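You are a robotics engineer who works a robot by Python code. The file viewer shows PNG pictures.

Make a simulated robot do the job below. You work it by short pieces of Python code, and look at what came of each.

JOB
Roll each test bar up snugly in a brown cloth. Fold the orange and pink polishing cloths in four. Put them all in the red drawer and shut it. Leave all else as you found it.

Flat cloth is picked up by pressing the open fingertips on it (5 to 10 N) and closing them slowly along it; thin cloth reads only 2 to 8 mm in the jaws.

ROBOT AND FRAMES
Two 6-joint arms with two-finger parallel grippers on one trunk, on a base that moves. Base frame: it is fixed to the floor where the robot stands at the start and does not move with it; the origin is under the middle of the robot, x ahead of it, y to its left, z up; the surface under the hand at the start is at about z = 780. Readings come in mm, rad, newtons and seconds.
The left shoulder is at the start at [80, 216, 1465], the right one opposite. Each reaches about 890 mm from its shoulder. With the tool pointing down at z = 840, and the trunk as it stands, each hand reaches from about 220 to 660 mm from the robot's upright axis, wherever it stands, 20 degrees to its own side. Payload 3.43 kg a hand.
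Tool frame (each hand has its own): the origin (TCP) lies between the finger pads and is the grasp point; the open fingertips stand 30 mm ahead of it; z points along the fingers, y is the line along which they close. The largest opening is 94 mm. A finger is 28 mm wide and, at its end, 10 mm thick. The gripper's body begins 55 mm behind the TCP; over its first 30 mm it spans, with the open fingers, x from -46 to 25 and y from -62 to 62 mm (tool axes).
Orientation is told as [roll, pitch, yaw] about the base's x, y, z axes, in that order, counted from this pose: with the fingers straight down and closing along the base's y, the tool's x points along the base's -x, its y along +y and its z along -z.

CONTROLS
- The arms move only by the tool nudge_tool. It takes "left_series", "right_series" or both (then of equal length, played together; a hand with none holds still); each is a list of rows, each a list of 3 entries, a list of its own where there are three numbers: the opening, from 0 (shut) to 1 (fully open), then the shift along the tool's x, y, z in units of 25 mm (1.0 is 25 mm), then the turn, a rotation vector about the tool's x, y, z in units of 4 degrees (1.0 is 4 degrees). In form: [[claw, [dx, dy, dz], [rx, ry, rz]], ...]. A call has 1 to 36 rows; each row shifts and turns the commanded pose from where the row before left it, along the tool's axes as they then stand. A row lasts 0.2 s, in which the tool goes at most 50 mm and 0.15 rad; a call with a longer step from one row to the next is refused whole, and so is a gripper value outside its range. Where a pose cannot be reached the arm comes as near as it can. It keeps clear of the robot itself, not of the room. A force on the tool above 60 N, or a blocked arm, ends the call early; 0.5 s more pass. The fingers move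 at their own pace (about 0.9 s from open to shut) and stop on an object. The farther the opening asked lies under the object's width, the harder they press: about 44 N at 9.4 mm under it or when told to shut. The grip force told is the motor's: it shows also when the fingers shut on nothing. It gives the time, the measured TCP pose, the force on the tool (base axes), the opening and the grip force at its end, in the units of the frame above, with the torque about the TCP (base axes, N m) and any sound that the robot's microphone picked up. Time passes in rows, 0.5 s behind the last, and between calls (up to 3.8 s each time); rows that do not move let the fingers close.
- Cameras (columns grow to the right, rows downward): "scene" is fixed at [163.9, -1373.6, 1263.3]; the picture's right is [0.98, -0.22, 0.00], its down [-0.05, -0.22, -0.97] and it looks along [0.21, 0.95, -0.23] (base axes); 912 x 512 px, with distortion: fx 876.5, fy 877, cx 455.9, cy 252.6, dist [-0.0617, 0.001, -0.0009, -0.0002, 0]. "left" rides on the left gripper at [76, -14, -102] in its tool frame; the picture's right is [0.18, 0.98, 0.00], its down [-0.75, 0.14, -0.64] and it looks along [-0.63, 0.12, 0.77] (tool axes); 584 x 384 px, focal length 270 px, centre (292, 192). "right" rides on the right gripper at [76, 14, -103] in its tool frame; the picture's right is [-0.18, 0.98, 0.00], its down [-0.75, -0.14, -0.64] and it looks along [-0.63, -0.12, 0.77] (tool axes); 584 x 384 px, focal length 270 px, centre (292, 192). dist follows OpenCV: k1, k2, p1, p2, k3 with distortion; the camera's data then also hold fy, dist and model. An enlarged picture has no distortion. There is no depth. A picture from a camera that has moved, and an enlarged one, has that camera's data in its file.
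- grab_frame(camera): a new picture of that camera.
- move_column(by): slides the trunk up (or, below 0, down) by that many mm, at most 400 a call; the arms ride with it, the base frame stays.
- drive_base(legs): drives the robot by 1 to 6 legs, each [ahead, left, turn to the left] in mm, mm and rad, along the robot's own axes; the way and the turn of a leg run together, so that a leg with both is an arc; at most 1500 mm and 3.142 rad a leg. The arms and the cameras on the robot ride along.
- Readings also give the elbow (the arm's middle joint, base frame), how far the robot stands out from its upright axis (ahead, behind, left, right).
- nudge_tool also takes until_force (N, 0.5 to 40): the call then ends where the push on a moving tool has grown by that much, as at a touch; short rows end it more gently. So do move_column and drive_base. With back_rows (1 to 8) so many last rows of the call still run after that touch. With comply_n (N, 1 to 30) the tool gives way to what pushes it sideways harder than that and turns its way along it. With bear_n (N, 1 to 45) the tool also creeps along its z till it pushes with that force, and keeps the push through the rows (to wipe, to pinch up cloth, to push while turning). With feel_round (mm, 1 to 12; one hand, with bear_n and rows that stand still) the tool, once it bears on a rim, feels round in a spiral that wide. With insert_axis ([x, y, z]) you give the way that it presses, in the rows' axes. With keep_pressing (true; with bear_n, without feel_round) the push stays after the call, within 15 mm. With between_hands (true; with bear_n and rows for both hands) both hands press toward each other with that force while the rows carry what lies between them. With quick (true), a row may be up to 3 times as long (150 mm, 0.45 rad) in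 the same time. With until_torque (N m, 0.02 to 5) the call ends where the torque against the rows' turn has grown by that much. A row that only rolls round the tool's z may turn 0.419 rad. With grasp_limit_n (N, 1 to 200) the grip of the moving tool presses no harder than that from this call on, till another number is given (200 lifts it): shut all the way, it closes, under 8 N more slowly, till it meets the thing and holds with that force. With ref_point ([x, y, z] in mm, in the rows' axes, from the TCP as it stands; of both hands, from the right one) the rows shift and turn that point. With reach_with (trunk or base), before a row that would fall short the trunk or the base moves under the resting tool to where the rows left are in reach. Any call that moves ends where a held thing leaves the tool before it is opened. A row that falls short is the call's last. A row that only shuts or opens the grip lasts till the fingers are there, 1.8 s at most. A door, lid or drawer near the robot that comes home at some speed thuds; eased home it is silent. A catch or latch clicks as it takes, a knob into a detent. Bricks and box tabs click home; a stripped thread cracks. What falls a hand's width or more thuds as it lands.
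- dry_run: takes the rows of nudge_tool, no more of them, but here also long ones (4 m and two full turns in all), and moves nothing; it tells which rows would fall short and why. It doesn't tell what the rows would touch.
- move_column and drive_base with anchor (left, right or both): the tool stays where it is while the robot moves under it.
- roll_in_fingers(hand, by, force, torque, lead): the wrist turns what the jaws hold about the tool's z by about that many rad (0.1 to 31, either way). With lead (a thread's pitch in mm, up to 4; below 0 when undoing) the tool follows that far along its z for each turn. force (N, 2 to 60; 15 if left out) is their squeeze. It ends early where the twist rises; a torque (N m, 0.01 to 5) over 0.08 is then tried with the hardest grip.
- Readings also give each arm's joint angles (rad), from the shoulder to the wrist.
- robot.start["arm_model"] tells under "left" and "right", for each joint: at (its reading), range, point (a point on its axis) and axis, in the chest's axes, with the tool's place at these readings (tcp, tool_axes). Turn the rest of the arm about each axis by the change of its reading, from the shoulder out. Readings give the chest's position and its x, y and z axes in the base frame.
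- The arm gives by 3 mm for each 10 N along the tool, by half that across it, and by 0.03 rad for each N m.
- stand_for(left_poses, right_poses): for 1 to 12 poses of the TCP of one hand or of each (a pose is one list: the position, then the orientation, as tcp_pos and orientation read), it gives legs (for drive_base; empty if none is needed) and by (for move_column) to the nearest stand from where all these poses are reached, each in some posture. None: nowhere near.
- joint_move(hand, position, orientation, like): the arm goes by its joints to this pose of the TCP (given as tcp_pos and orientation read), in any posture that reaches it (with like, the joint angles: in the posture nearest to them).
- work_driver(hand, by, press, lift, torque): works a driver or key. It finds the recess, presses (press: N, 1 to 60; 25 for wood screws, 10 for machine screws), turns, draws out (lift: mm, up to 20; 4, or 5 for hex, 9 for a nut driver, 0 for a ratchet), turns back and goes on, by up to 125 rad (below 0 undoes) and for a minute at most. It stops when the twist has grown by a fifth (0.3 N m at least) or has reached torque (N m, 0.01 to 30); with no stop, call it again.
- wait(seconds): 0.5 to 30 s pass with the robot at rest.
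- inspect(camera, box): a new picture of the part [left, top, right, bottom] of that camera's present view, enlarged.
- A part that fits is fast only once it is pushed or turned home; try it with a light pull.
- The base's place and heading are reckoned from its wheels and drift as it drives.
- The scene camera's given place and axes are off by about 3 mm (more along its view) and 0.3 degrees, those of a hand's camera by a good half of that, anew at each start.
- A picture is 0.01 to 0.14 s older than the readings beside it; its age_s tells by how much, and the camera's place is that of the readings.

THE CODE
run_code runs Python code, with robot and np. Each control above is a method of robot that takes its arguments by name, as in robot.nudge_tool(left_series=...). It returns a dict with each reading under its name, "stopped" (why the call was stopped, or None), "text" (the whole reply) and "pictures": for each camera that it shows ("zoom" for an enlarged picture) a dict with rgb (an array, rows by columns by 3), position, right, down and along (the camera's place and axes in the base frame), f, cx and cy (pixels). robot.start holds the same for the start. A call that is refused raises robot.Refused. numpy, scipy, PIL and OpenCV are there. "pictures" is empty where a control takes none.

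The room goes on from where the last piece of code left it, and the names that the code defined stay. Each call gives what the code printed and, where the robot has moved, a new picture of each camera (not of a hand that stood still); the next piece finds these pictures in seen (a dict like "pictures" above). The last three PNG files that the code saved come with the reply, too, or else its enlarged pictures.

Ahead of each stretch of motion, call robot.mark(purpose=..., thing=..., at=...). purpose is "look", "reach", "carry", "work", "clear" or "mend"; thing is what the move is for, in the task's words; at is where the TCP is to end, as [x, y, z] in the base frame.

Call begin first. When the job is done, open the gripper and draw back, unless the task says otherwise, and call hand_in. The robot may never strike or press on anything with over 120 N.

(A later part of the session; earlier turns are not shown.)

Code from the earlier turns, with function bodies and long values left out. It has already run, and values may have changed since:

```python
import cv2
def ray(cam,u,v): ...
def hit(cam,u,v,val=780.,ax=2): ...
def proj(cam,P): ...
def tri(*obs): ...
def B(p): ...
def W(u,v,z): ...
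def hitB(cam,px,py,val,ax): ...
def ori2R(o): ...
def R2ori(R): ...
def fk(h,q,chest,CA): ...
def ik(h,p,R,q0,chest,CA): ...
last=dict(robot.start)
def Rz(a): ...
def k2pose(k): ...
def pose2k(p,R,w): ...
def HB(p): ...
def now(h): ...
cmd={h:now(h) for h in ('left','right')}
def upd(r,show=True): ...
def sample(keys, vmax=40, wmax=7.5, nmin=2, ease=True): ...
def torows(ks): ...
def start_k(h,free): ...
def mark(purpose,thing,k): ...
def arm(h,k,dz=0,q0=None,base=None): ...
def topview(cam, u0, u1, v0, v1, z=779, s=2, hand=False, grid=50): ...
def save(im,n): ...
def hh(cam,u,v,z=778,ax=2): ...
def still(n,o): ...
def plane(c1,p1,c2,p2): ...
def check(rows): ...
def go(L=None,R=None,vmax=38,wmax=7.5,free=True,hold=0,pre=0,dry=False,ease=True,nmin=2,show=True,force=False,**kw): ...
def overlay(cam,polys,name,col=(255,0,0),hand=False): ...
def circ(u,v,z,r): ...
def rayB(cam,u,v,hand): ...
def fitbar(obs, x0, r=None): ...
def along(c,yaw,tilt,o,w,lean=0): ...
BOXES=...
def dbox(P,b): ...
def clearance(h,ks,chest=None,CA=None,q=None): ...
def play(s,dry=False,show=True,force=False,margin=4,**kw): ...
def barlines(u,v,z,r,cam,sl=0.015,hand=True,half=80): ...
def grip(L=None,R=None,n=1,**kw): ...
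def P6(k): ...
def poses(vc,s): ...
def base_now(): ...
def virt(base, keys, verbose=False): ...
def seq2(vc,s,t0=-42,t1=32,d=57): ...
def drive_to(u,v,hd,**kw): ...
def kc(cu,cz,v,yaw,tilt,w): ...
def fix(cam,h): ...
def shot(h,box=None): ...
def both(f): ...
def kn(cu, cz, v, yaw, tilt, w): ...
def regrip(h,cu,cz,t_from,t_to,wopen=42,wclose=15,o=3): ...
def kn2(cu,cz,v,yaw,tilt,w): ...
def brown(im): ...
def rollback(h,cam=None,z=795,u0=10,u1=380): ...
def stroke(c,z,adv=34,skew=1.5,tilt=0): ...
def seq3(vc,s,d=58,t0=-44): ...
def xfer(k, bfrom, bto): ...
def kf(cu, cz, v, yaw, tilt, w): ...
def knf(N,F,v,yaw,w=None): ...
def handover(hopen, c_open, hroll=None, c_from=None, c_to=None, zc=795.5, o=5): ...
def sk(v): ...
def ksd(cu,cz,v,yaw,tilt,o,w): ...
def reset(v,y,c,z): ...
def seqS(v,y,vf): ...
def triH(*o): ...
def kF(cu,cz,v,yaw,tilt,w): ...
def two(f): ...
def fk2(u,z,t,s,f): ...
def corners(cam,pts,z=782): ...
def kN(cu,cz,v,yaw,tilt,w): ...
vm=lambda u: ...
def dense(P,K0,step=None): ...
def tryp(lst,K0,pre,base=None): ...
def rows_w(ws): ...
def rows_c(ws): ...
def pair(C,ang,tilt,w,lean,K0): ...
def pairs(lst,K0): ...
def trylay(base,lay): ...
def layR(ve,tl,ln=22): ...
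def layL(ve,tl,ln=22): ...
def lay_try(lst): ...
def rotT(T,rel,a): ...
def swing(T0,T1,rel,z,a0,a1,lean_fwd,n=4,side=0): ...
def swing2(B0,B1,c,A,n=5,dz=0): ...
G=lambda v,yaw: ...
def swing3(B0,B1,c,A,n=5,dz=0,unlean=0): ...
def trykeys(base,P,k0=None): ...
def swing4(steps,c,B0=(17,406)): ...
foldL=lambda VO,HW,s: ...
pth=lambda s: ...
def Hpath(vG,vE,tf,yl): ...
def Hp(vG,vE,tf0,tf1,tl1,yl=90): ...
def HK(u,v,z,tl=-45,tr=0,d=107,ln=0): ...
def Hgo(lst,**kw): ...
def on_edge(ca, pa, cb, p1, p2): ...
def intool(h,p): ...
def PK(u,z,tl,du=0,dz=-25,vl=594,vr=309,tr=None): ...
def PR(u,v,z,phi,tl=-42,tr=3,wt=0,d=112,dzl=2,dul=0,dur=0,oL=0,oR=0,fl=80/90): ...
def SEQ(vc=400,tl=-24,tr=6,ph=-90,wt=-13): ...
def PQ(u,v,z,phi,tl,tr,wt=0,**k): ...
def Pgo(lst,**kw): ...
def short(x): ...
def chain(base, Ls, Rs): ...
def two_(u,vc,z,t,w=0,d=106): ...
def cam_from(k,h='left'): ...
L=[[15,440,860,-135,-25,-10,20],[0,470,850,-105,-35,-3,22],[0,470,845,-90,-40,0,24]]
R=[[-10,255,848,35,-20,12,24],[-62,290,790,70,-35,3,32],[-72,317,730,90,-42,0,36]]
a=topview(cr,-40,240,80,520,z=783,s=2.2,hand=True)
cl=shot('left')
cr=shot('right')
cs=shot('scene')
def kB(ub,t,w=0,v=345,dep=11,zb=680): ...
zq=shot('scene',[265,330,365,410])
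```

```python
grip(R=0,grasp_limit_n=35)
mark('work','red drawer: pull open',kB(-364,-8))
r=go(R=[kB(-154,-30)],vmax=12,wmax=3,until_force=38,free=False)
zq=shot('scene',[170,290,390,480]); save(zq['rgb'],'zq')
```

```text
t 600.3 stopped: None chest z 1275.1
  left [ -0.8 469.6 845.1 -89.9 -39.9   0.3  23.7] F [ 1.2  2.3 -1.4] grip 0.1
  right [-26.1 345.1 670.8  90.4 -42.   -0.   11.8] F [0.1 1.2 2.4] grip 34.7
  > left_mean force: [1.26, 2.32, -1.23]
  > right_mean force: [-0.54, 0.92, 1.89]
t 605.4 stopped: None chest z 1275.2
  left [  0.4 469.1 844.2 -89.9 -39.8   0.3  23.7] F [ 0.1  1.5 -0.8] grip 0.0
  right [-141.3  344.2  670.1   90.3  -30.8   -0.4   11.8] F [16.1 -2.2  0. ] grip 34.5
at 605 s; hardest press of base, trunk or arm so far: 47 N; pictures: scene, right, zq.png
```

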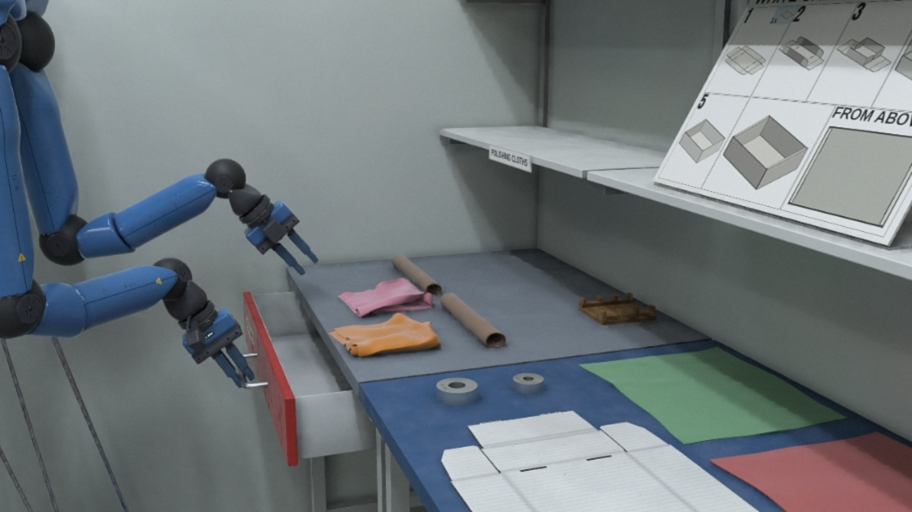

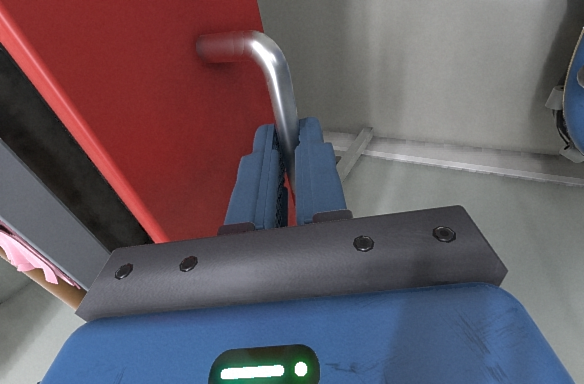

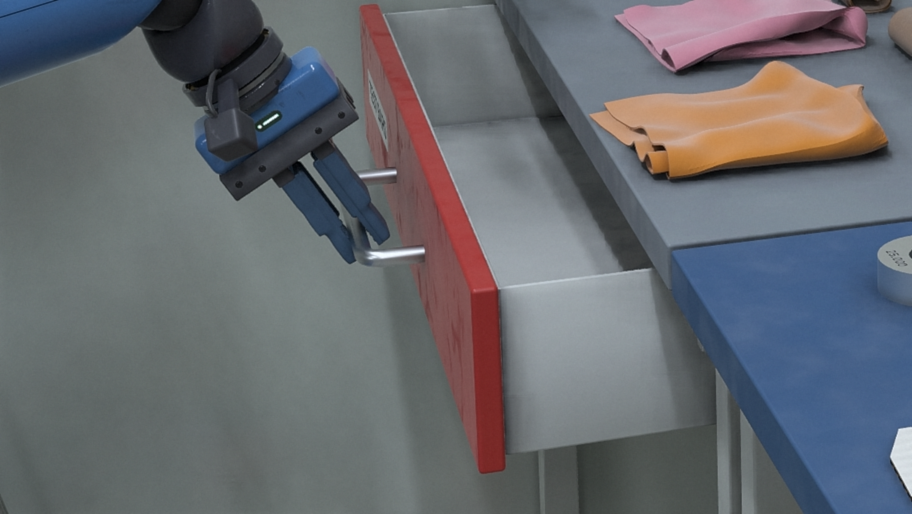

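```python
cr=shot('right')
print('panel',[hitB(zq,*p,-109.5,0).round(0).tolist() for p in [(473,291),(480,472),(361,7)]], 'top edge from hand',hitB(cr,75,130,-114,0),hitB(cr,150,240,-114,0))
go(R=[kB(-250,-17),kB(-364,-6)],vmax=20,wmax=3,free=False,dry=True);
```

```text
panel [[-110.0, 1.0, 767.0], [-110.0, 8.0, 657.0], [-110.0, 643.0, 754.0]] top edge from hand [-114.   297.   748.6] [-114.   349.8  751. ]
right clearance [(137.4, ('body', 'bench'), 0), (176.6, ('wrist', 'bench'), 0), (207.5, ('cam', 'bench'), 0)] ikerr 0.0 q_end [-1.15, -0.29, 0.0, 1.93, -0.1, -1.6, -0.42]
DRY: right hand would fall short: row 11, 12 (row 11: the arm would meet the robot's body; short by 14.0 mm and 0.017 rad; no clear posture reaches the last pose from here; it does with the base 0.0 mm ahead and 100.0 to the left; it does with the tool turned by [-0.035, 0.262, 0.0] rad about the base axes; with reach_with the robot looks for a place from which the rows are in reach)
rows 12 NOT OK
at 605 s; hardest press of base, trunk or arm so far: 47 N; pictures: scene
```

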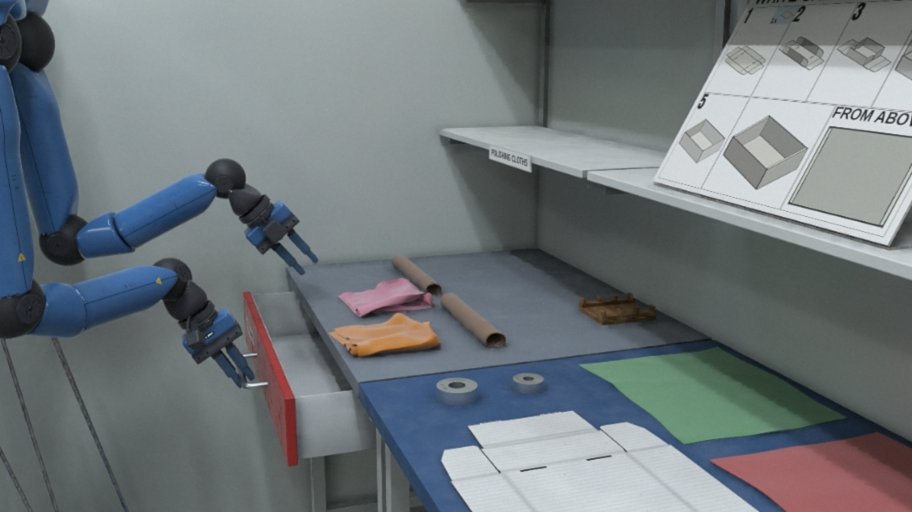

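```python
for ub in [-352,-345,-338,-330]:
    s=sample({'right':[start_k('right',False),kB(-250,-15),kB(ub,-5)]},20,3,2,True)
    ok='fall short' not in robot.dry_run(right_series=torows(s['right']))['text']; print(ub,ok)
    if ok: break
mark('work','red drawer: pull open',kB(ub,-5))
r=go(R=[kB(-250,-15),kB(ub,-5)],vmax=20,wmax=3,free=False,until_force=22)
zq=shot('scene',[60,280,400,512]); save(zq['rgb'],'zq')
```

```text
-352 True
t 613.5 stopped: None chest z 1275.2
  left [  0.4 469.  844.4 -89.9 -39.8   0.3  23.7] F [ 0.1  1.6 -1.2] grip 0.0
  right [-344.8  342.6  670.8   90.6   -6.3   -0.7   11.8] F [16.5 -7.2  6. ] grip 35.0
at 614 s; hardest press of base, trunk or arm so far: 47 N; pictures: scene, right, zq.png
```

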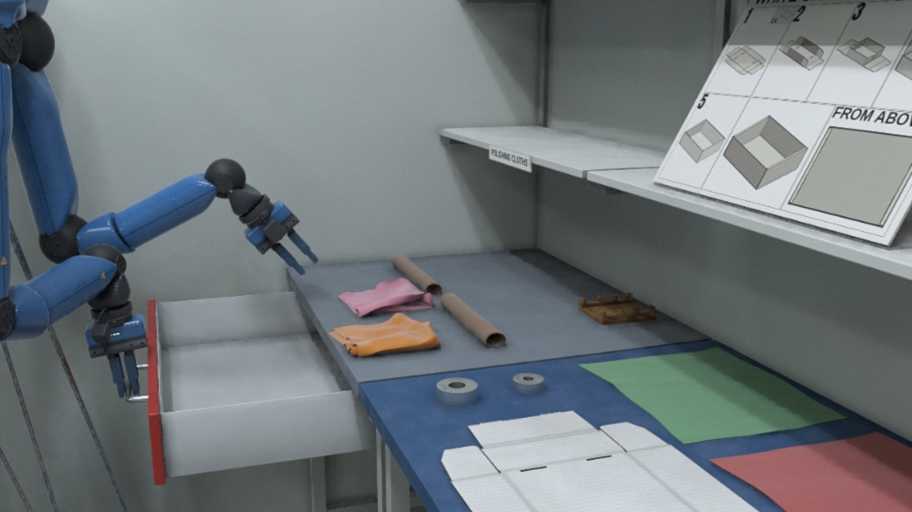

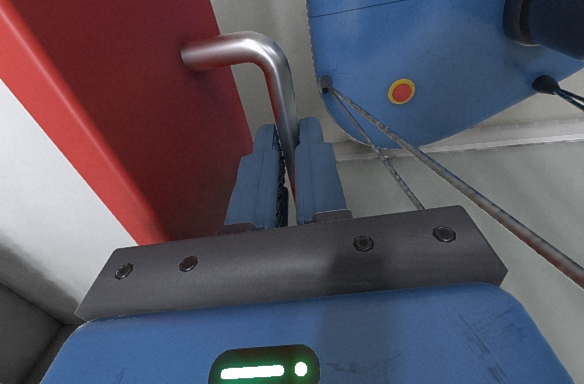

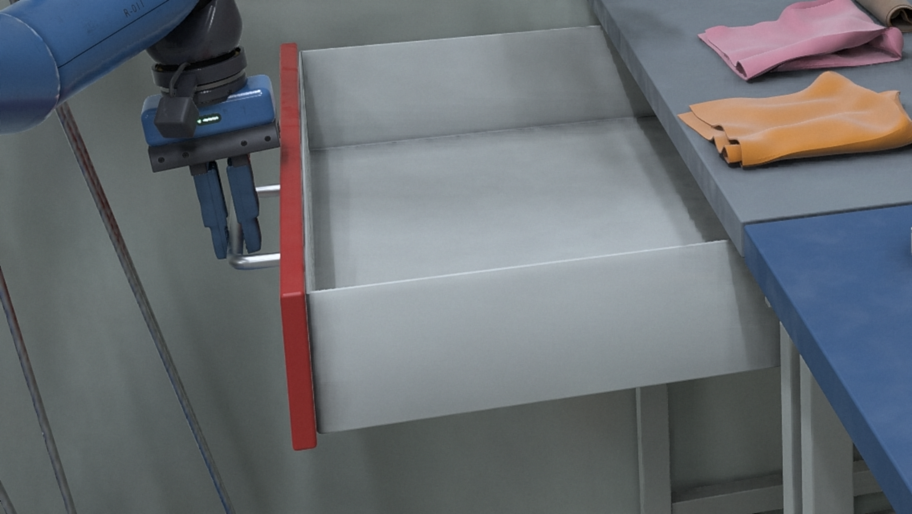

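```python
k=now('right'); ub=k[0]+11*np.sin(np.radians(k[4])); print(ub); UB=ub
BOXES.update(panel=([ub+35,60,630],[ub+56,692,749]),sideR=([ub+56,70,638],[10,78,743]),sideL=([ub+56,672,638],[10,680,743]),floor=([ub+56,70,630],[300,680,646]))
BOXES['bench']=([-7,-900,748],[620,745,780])
mark('clear','red drawer handle',[ub,343,800,90,-10,0,24])
r=go(R=[kB(ub,-6,22,v=343)],vmax=3,ease=False,hold=1,show=False)
L=[[0,469,845,-90,-40,0,24],[-15,450,845,-90,-40,0,35],[-30,370,835,-90,-40,0,55],[-20,255,808,-90,-38,0,88]]
R=[[ub-1,343,720,90,-6,0,22],[ub+20,335,790,90,-10,0,30],[-200,220,805,90,-30,0,55],[-20,132,808,90,-38,0,88]]
go(L=L,R=R,vmax=[22,28,38,34],dry=True);
```

```text
-345.9979010053811
left clearance [(115.3, ('body', 'bench'), 16), (128.2, ('wrist', 'bench'), 16), (143.9, ('upperarm', 'wallL'), 16)] ikerr 0.0 q_end [-0.73, 0.25, 0.0, 1.63, -0.43, -1.37, -0.86]
right clearance [(16.2, ('body', 'panel'), 0), (41.1, ('wrist', 'panel'), 0), (67.7, ('cam', 'panel'), 0)] ikerr 0.0 q_end [-0.05, -0.05, 0.0, 2.0, -0.03, -1.28, -1.52]
rows 17 reach ok
at 615 s; hardest press of base, trunk or arm so far: 47 N; pictures: scene, right
```

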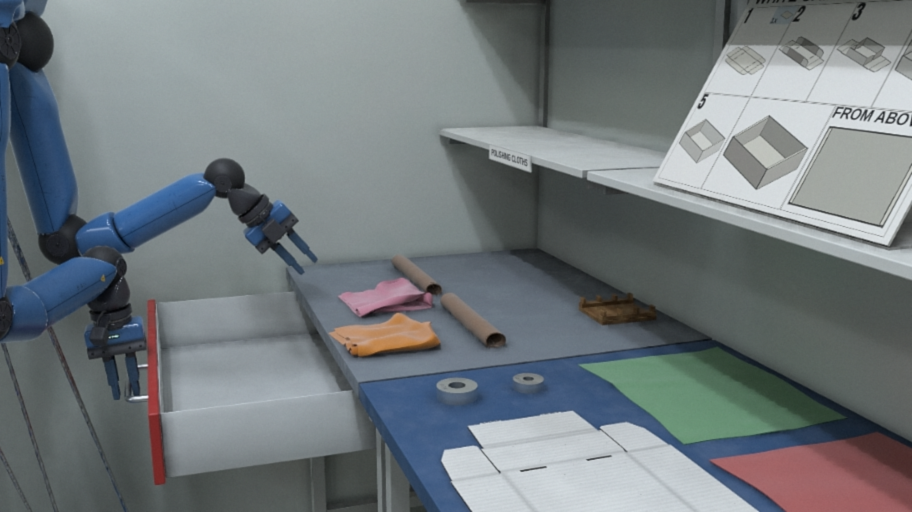

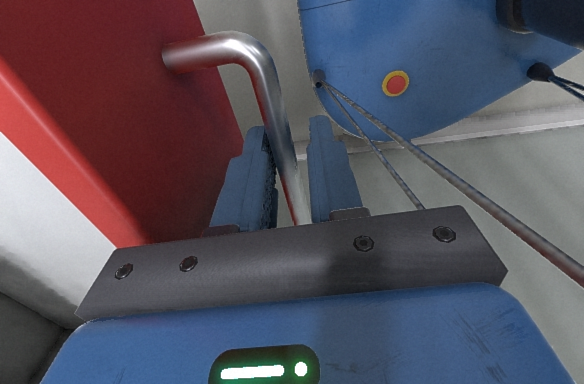

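```python
vl,vr=232,126
seqL=[kF(34,784,vl,-90,-38,88),kF(0,784,vl,-90,-38,88),kN(-24,745,vl,-90,-50,70),[-3,vl,789,-90,-48,0,0],[-35,vl+5,788,-90,-48,0,0],[-80,vl+12,760,-90,-45,0,0],[-112,vl+18,705,-90,-40,0,0],[-140,vl+24,658,-90,-35,0,0],[-165,vl+24,700,-90,-35,0,14]]
seqR=[[k[0],k[1]-106,k[2],90]+list(k[4:]) for k in seqL]
go(L=L+seqL,R=R+seqR,vmax=38,dry=True)
for dz in [0,60,110]:
    ch=np.array(last['chest position'],float)+[0,0,dz]
    print(dz,clearance('left',L+seqL,chest=ch)[0],clearance('right',R[2:]+seqR,chest=ch)[0])
```

```text
left clearance [(12.7, ('body', 'panel'), 26), (26.6, ('wrist', 'panel'), 25), (32.5, ('cam', 'panel'), 25)] ikerr 0.0 q_end [-0.99, -0.02, 0.0, 1.65, -0.52, -1.3, -0.52]
right clearance [(-1.2, ('cam', 'sideR'), 24), (12.7, ('body', 'panel'), 26), (26.6, ('wrist', 'panel'), 25)] ikerr 0.0 q_end [-0.18, -0.45, 0.0, 2.01, -0.12, -0.96, -1.35]
rows 27 reach ok
0 [(12.7, ('body', 'panel'), 12), (28.7, ('wrist', 'panel'), 11), (39.0, ('cam', 'panel'), 11)] [(-1.6, ('cam', 'sideR'), 9), (12.7, ('body', 'panel'), 10), (28.7, ('wrist', 'panel'), 9)]
60 [(12.7, ('body', 'panel'), 12), (28.7, ('wrist', 'panel'), 11), (39.0, ('cam', 'panel'), 11)] [(-1.6, ('cam', 'sideR'), 9), (12.7, ('body', 'panel'), 10), (28.7, ('wrist', 'panel'), 9)]
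110 [(12.7, ('body', 'panel'), 12), (28.7, ('wrist', 'panel'), 11), (39.0, ('cam', 'panel'), 11)] [(-1.6, ('cam', 'sideR'), 9), (12.7, ('body', 'panel'), 10), (28.7, ('wrist', 'panel'), 9)]
at 615 s; hardest press of base, trunk or arm so far: 47 N; pictures: scene
```

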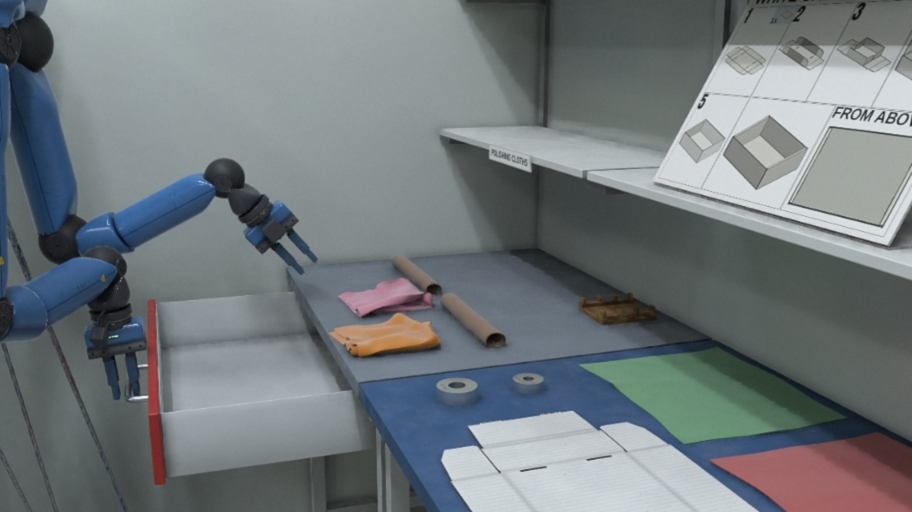

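```python
mark('reach','pink polishing cloth (folded)',[108,447,797,-90,-40,0,26])
L=[[0,469,845,-90,-40,0,24],[0,469,845,-90,-40,0,24],[25,465,843,-90,-40,0,26],[92,450,828,-90,-40,0,26]]
R=[[ub-1,343,720,90,-6,0,22],[ub+22,340,790,90,-12,0,24],[-150,335,828,90,-33,0,26],[100,346,828,90,-40,0,26]]
r=go(L=L,R=R,vmax=[22,28,40,40])
cl=shot('left'); cr=shot('right')
a=topview(cl,20,240,290,510,z=785,s=2.5,hand=True); b2=topview(cr,20,240,290,510,z=785,s=2.5,hand=True)
save(np.hstack([a,b2]),'tv')
```

```text
t 619.1 stopped: None chest z 1275.2
  left [ 92.1 449.  828.4 -89.9 -40.3   0.2  26.7] F [-0.   0.9 -1.7] grip 0.1
  right [ 99.8 345.  825.4  89.9 -39.9   0.   24.8] F [-2.   0.   0.6] grip 0.1
at 619 s; hardest press of base, trunk or arm so far: 47 N; pictures: scene, right, left, tv.png
```

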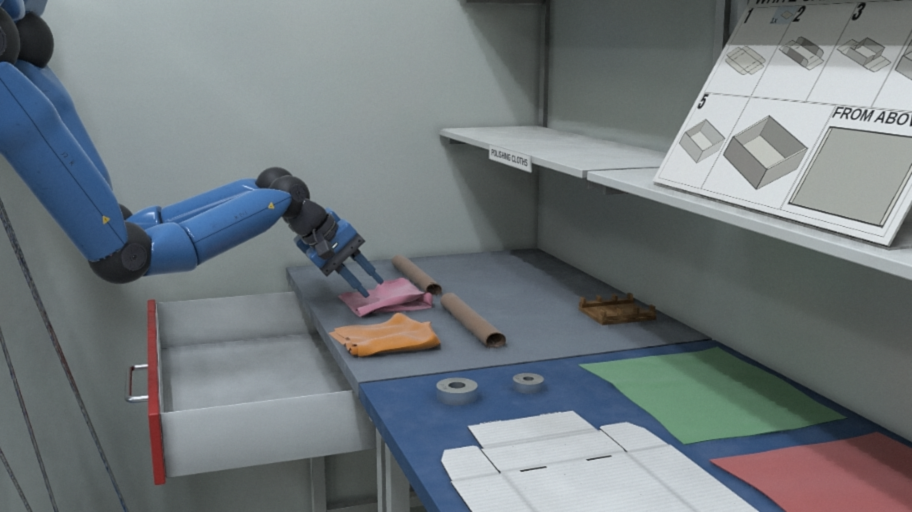

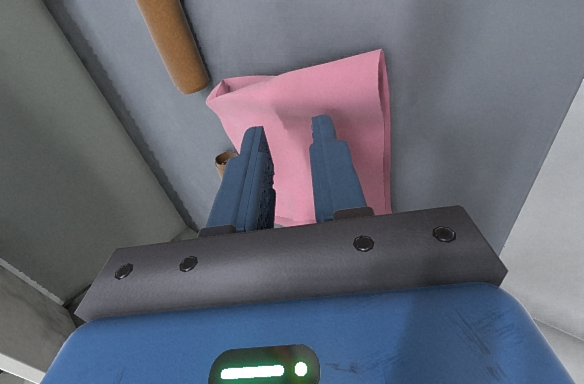

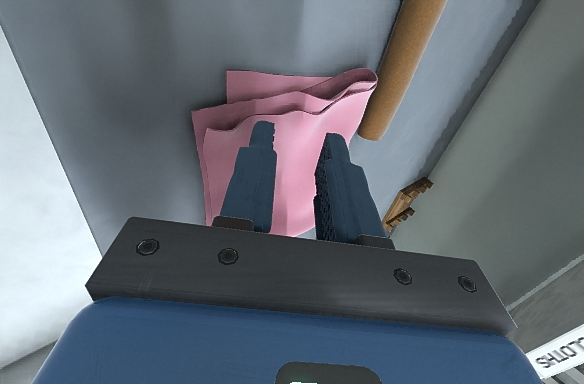

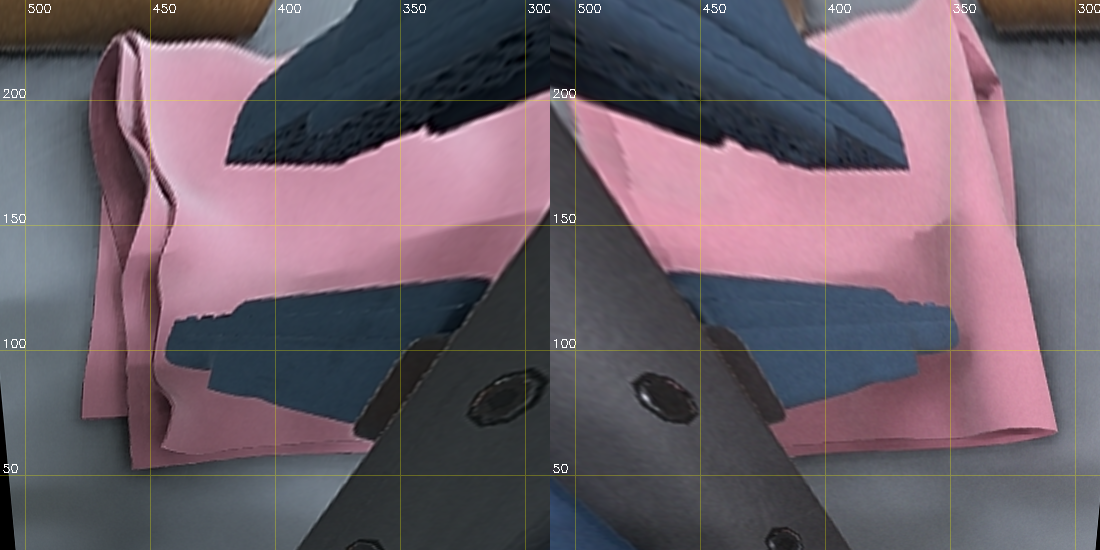

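```python
def kO(cu,cz,v,yaw,tilt=-40,w=26):
    # pose by the near finger's rounded outer tip corner
    t=np.radians(-tilt); return [cu+(w/2+8)*np.cos(t),v,cz+(w/2+10)*np.sin(t)-1.6,yaw,tilt,0,w]
r=go(L=[kO(90,794,444,-90),kO(90,784,443,-90)],R=[kO(99,794,344,90),kO(99,784,343,90)],vmax=[12,5],hold=2)
zq=shot('scene',[315,255,445,330]); save(zq['rgb'],'zq'); print(cmd)
```

```text
t 620.9 stopped: None chest z 1275.2
  left [106.2 443.5 799.6 -89.9 -39.9  -0.1  26.4] F [0.9 1.5 4.2] grip 0.0
  right [114.9 343.5 800.   89.9 -40.1   0.   24.4] F [-0.3  0.5  8.9] grip 0.1
  > left_mean force: [0.68, 1.51, 4.19]
  > right_mean force: [-0.07, 0.6, 8.96]
{'left': array([106.1, 443. , 797.2, -90. , -40. ,   0. ,  26. ]), 'right': array([115.1, 343. , 797.2,  90. , -40. ,   0. ,  26. ])}
at 621 s; hardest press of base, trunk or arm so far: 47 N; pictures: scene, right, left, zq.png
```

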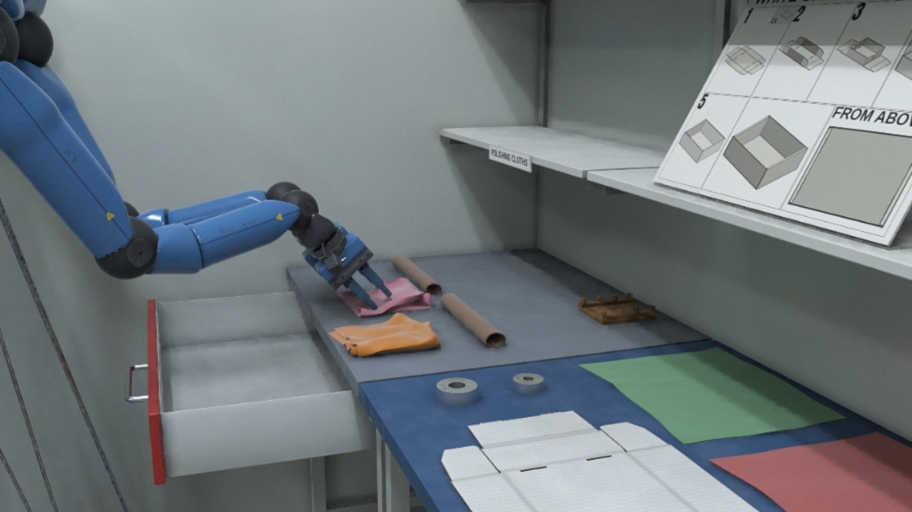

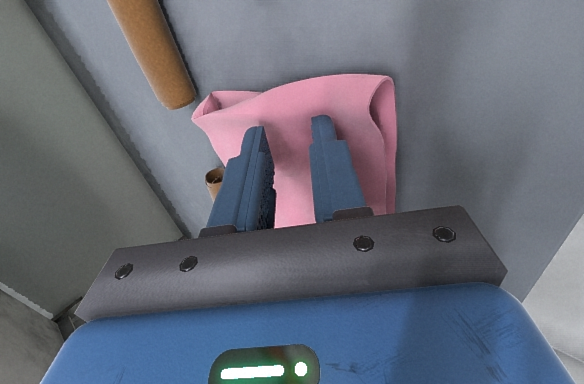

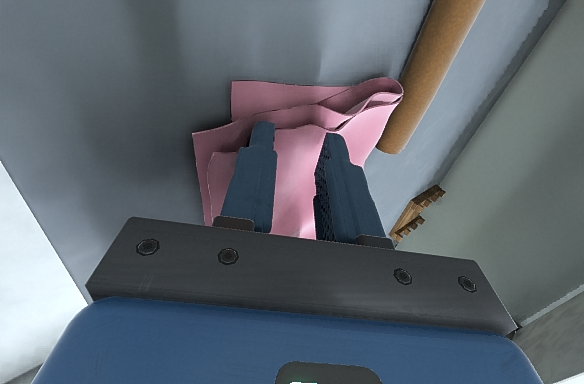

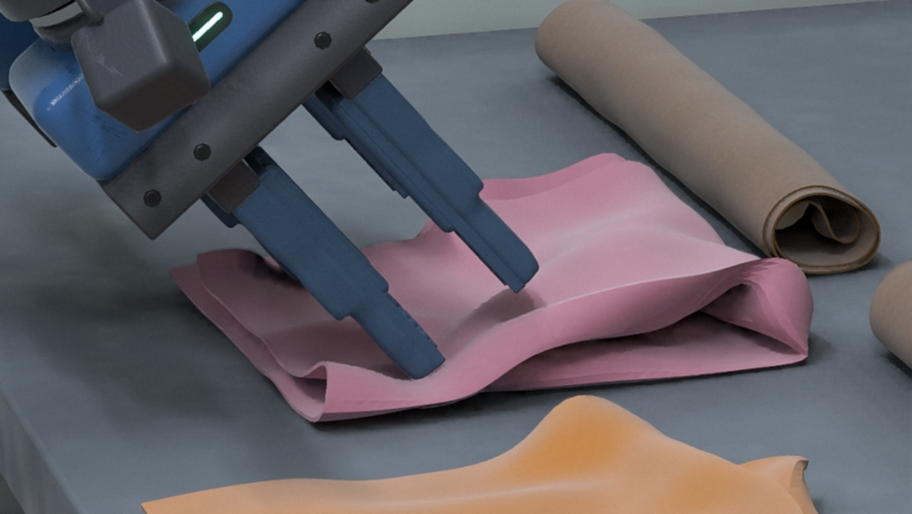

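```python
mark('carry','pink polishing cloth (folded): slide to the edge',kO(-1,784.5,505,-90))
r=go(L=[kO(60,784.4,468,-90),kO(-1,784.4,505,-90)],R=[kO(66,785,368,90),kO(-1,785,405,90)],vmax=11,free=False,hold=1)
zq=shot('scene',[265,250,405,335]); save(zq['rgb'],'zq')
cl=shot('left'); cr=shot('right')
a=topview(cl,-60,160,350,570,z=783,s=2.5,hand=True); b2=topview(cr,-60,160,350,570,z=783,s=2.5,hand=True)
save(np.hstack([a,b2]),'tv')
```

```text
t 623.8 stopped: None chest z 1275.2
  left [ 15.8 504.8 799.6 -90.  -40.   -0.4  26.3] F [ 4.  -0.4  2.1] grip 0.0
  right [ 15.2 404.5 799.4  89.9 -40.1   0.   24.5] F [2.  0.7 5.1] grip 0.1
at 624 s; hardest press of base, trunk or arm so far: 47 N; pictures: scene, right, left, zq.png, tv.png
```

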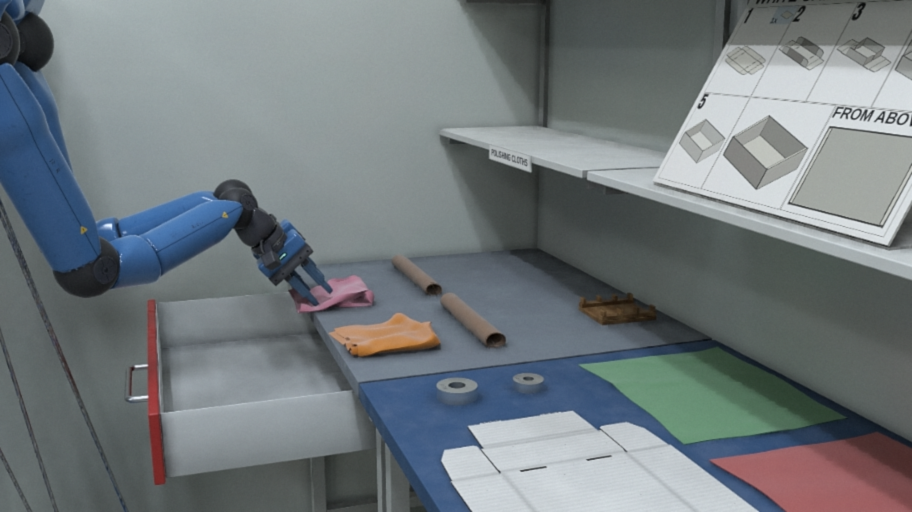

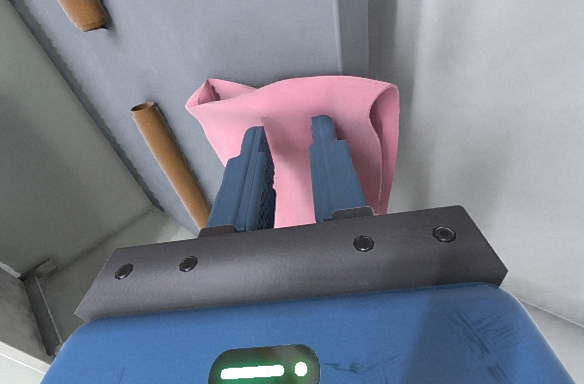

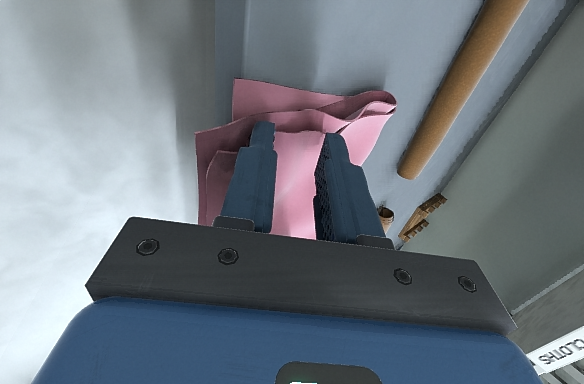

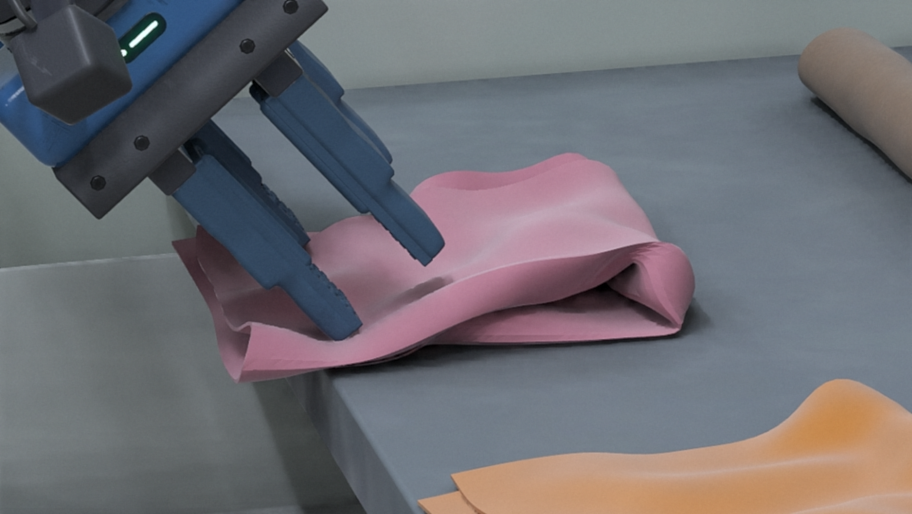

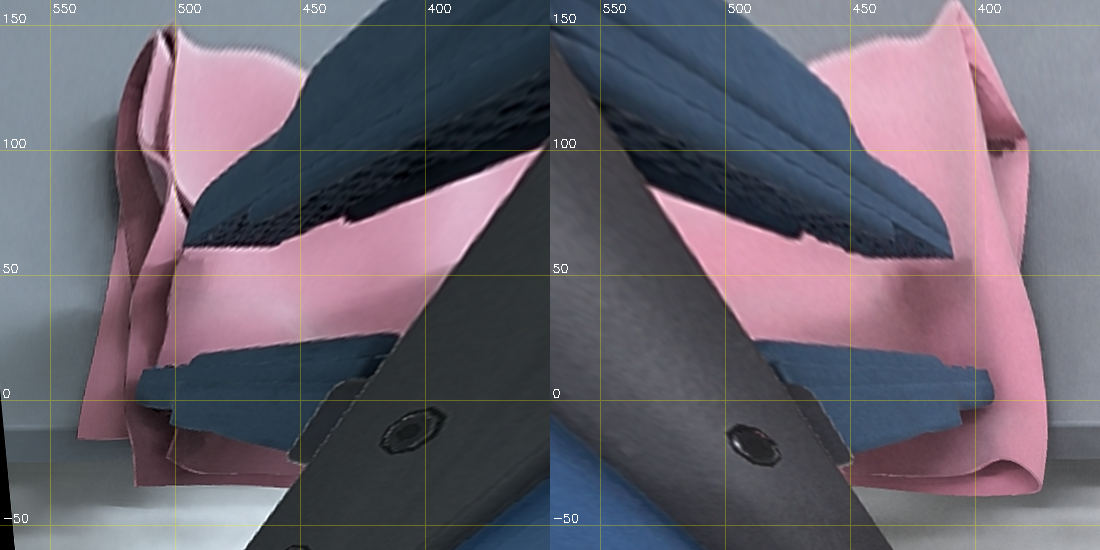

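```python
def under(v,y):
    return [kN(-4,809,v,y,-41,28),kN(-46,806,v,y,-44,50),kN(-52,772,v,y,-48,66),kN(-27,760,v,y,-50,62),kN(-14,772,v,y,-49,48),[-4.5,v,790,y,-48,0,30]]
mark('reach','pink polishing cloth (folded): near hems',[-3,503,790,-90,-48,0,0])
r=go(L=under(503,-90),R=under(403,90),vmax=[12,18,16,12,7,5],wmax=4,hold=3)
zq=shot('scene',[255,250,395,335]); save(zq['rgb'],'zq')
zl=shot('left',[200,60,400,220]); zr=shot('right',[190,60,390,220]); save(np.hstack([zl['rgb'],zr['rgb']]),'h')
```

```text
t 627.0 stopped: None chest z 1275.2
  left [ -4.9 504.3 787.9 -90.  -47.8   0.3  30.5] F [ 3.1  2.2 -2.9] grip 0.1
  right [ -4.2 403.9 789.   90.  -47.7   0.   29.7] F [0.6 0.3 2.1] grip 0.0
  > left_mean force: [2.89, 2.1, -2.4]
  > right_mean force: [0.42, 0.41, 2.04]
at 627 s; hardest press of base, trunk or arm so far: 47 N; pictures: scene, right, left, zq.png, h.png
```

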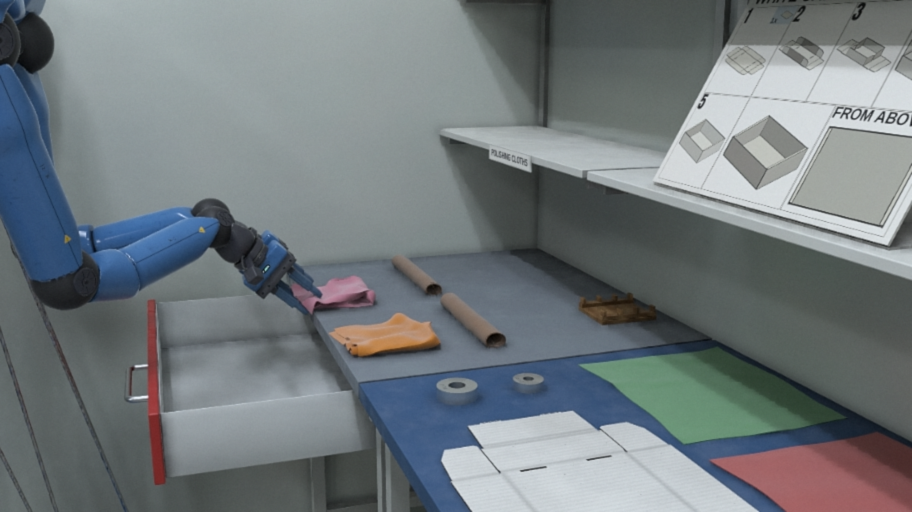

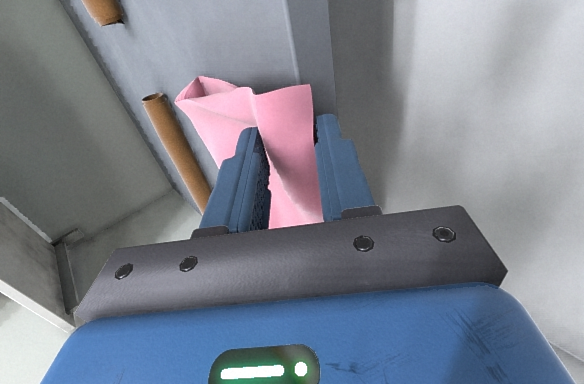

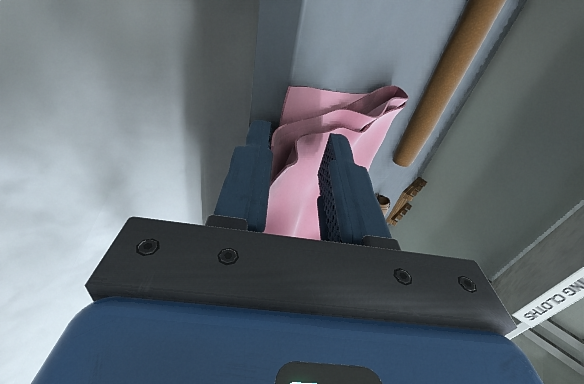

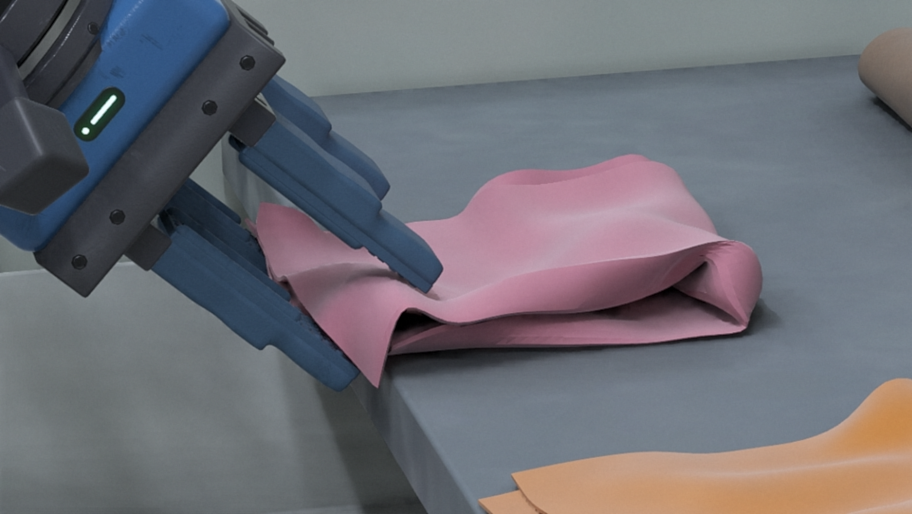

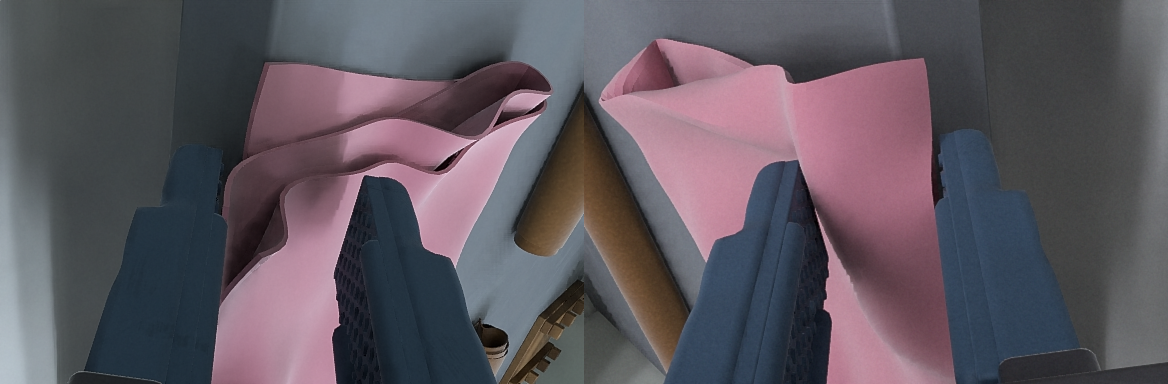

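```python
print('bottom left corner',hh(zl,266,63,781.5),'hem',hh(zl,246,155,781.5),'bench edge',hh(zl,222,60,779),hh(zl,235,5,779))
print('bottom right',hitB(zq,390,353,779.5,2),hitB(zq,742,333,779.5,2))
zq2=shot('scene',[288,280,338,320]); save(zq2['rgb'],'zq')
zl2=shot('left',[250,70,340,200]); save(cv2.resize(zl2['rgb'],None,fx=1.5,fy=1.5,interpolation=cv2.INTER_CUBIC),'zl')
```

```text
bottom left corner [-11.7 537.9 781.5] hem [-13.  518.2 781.5] bench edge [-21.7 538.8 779. ] [-20.2 548.6 779. ]
bottom right [ -0.3 393.5 779.5] [109.6 379.4 779.5]
at 627 s; hardest press of base, trunk or arm so far: 47 N; pictures: zq.png, zl.png
```

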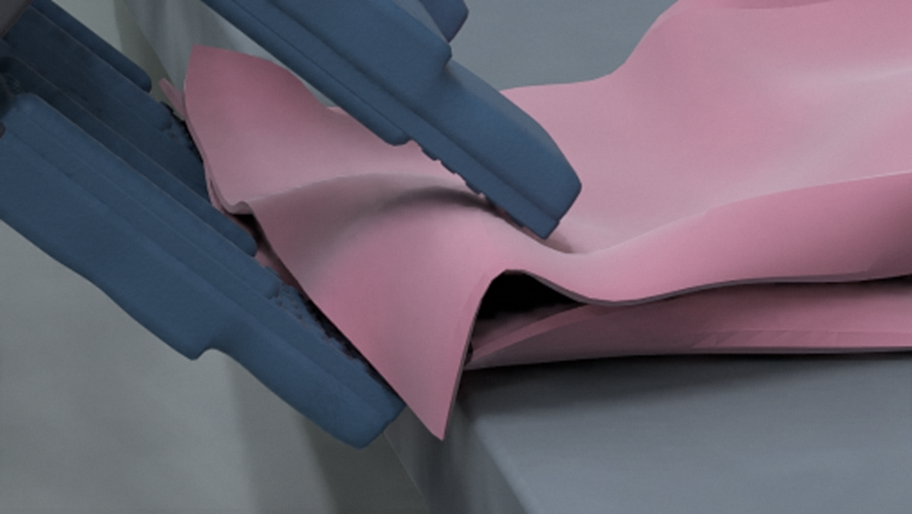

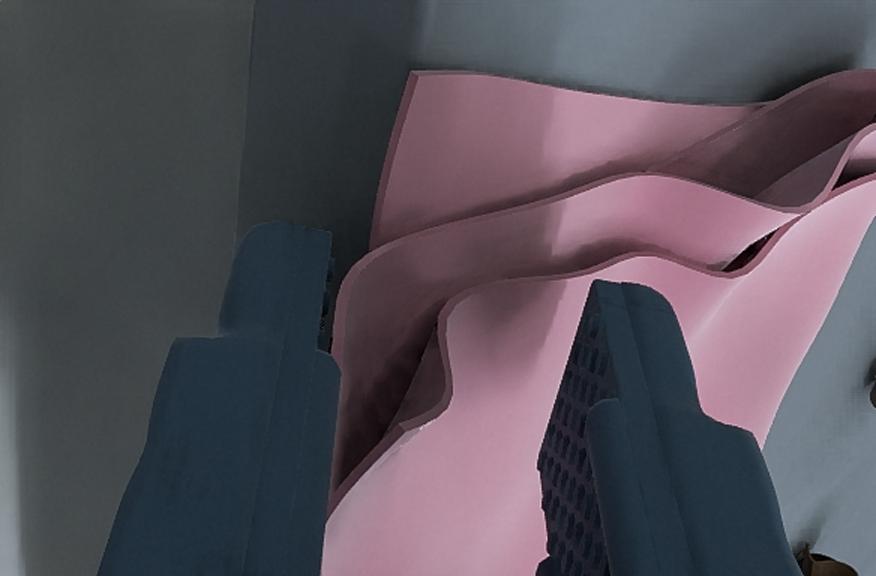

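```python
mark('work','pink polishing cloth (folded): draw the lower hem over the edge',kF(-8,785.3,503,-90,-60,50))
L=[kF(8,802,503,-90,-55,50),kF(8,794,503,-90,-60,50),kF(8,785.3,503,-90,-60,50)]
R=[kF(10,802,403,90,-55,50),kF(10,794,403,90,-60,50),kF(10,785.6,403,90,-60,50)]
go(L=L+[kF(-8,785.3,503,-90,-60,50)],R=R+[kF(-6,785.6,403,90,-60,50)],vmax=6,dry=True)
r=go(L=L,R=R,vmax=[5,5,4],wmax=3,hold=1)
r=go(L=[kF(-8,785.3,503,-90,-60,50)],R=[kF(-6,785.6,403,90,-60,50)],vmax=6,free=False,hold=1)
zq=shot('scene',[255,260,375,335]); save(zq['rgb'],'zq')
zl=shot('left',[200,60,400,220]); zr=shot('right',[190,60,390,220]); save(np.hstack([zl['rgb'],zr['rgb']]),'h')
```

```text
left clearance [(76.0, ('body', 'bench'), 5), (88.6, ('wrist', 'bench'), 5), (93.0, ('cam', 'sideL'), 6)] ikerr 0.0 q_end [-0.17, -0.23, 0.0, 1.82, -0.27, -0.56, -1.26]
right clearance [(74.3, ('body', 'bench'), 5), (86.9, ('wrist', 'bench'), 5), (97.3, ('fore', 'panel'), 9)] ikerr 0.0 q_end [-0.82, 0.11, 0.0, 1.46, -0.9, -0.94, -0.44]
rows 10 reach ok
t 629.2 stopped: None chest z 1275.2
  left [ -4.1 502.7 764.2 -90.8 -60.1  -1.   49.5] F [2.2 0.8 0.2] grip 0.4
  right [ -3.  402.5 764.   90.8 -60.2   0.6  49.8] F [ 0.  -1.6  5.1] grip 0.1
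t 630.6 stopped: None chest z 1275.2
  left [-20.6 502.4 763.7 -90.8 -60.1  -1.   49.5] F [ 1.7  1.  -1.2] grip 0.7
  right [-18.8 402.5 764.   90.6 -60.2   0.4  49.8] F [0.6 0.3 5.2] grip 0.8
at 631 s; hardest press of base, trunk or arm so far: 47 N; pictures: scene, right, left, zq.png, h.png
```

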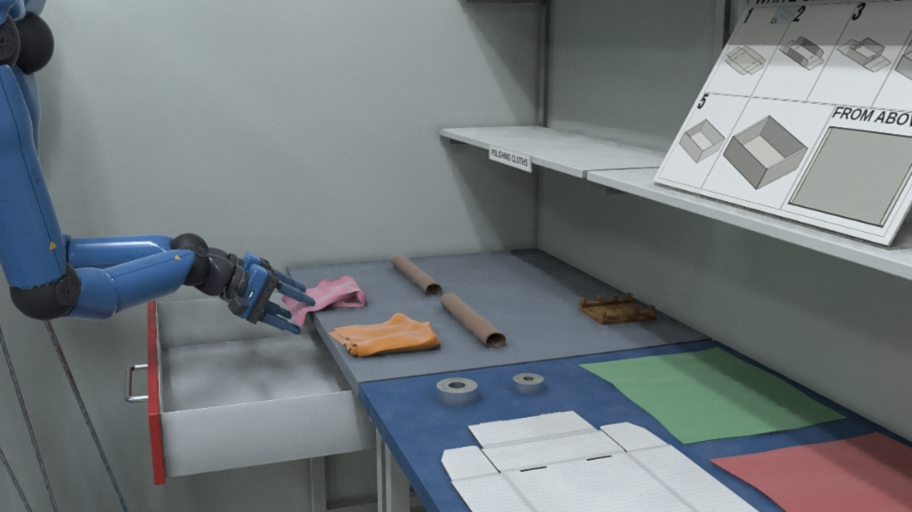

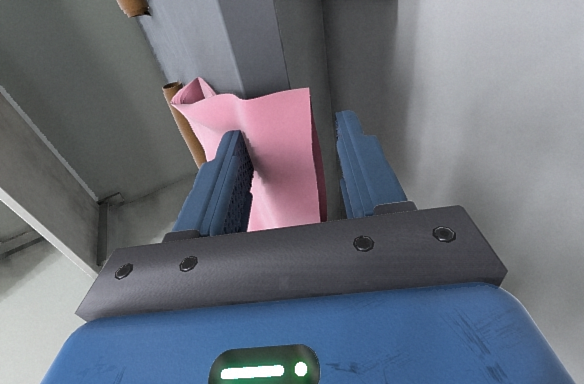

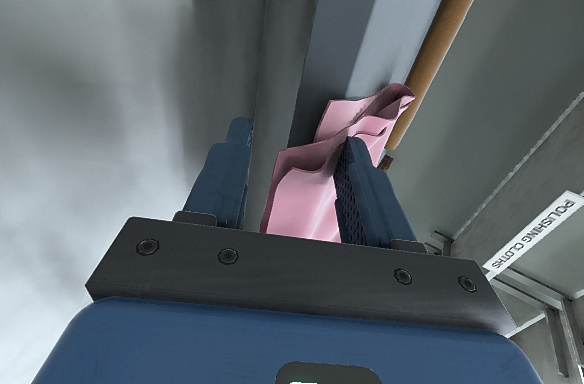

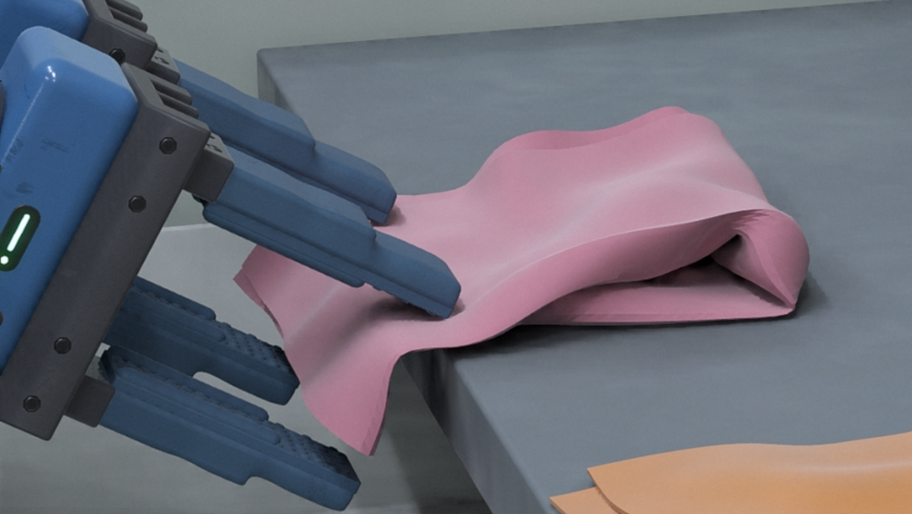

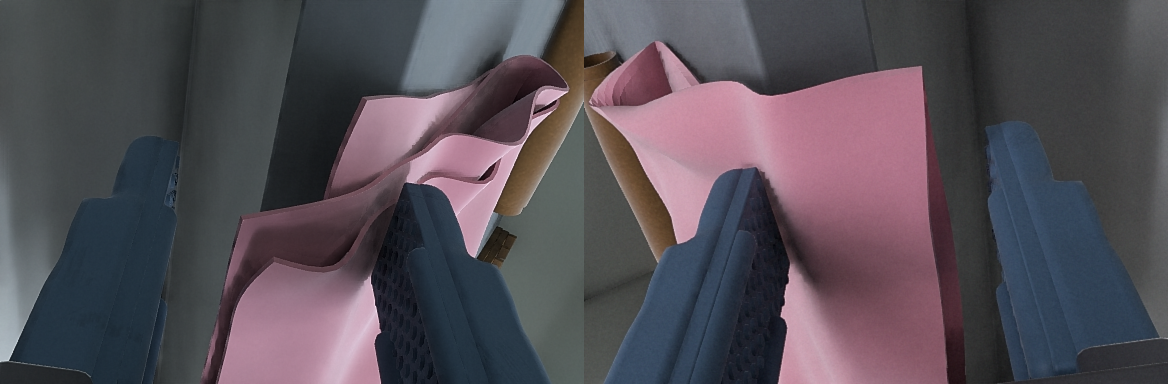

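```python
def scoop(v,y,du=0):
    return [kN(-34+du,753,v,y,-62,50),kN(-39+du,766,v,y,-62,46),kN(-41+du,776,v,y,-62,42),kN(-27+du,774,v,y,-62,40),kN(-15+du,774,v,y,-61,38),kN(-13+du,779,v,y,-60,28)]
mark('reach','pink polishing cloth (folded): near hems',[-4,503,790,-90,-58,0,0])
r=go(L=scoop(503,-90),R=scoop(403,90,2),vmax=[7,7,7,8,7,4],wmax=3,free=False,hold=2)
zq=shot('scene',[255,260,375,335]); save(zq['rgb'],'zq')
zl=shot('left',[200,60,400,220]); zr=shot('right',[190,60,390,220]); save(np.hstack([zl['rgb'],zr['rgb']]),'h')
```

```text
t 633.6 stopped: None chest z 1275.2
  left [ -6.7 502.8 791.3 -90.  -60.3  -0.1  28.5] F [ 0.5  1.6 -1.8] grip 0.1
  right [ -6.1 402.6 791.3  90.4 -59.8   0.1  27.2] F [-2.6  1.8  3.1] grip 1.0
  > left_mean force: [0.29, 1.59, -1.66]
  > right_mean force: [-3.42, 0.6, 2.77]
at 634 s; hardest press of base, trunk or arm so far: 47 N; pictures: scene, right, left, zq.png, h.png
```

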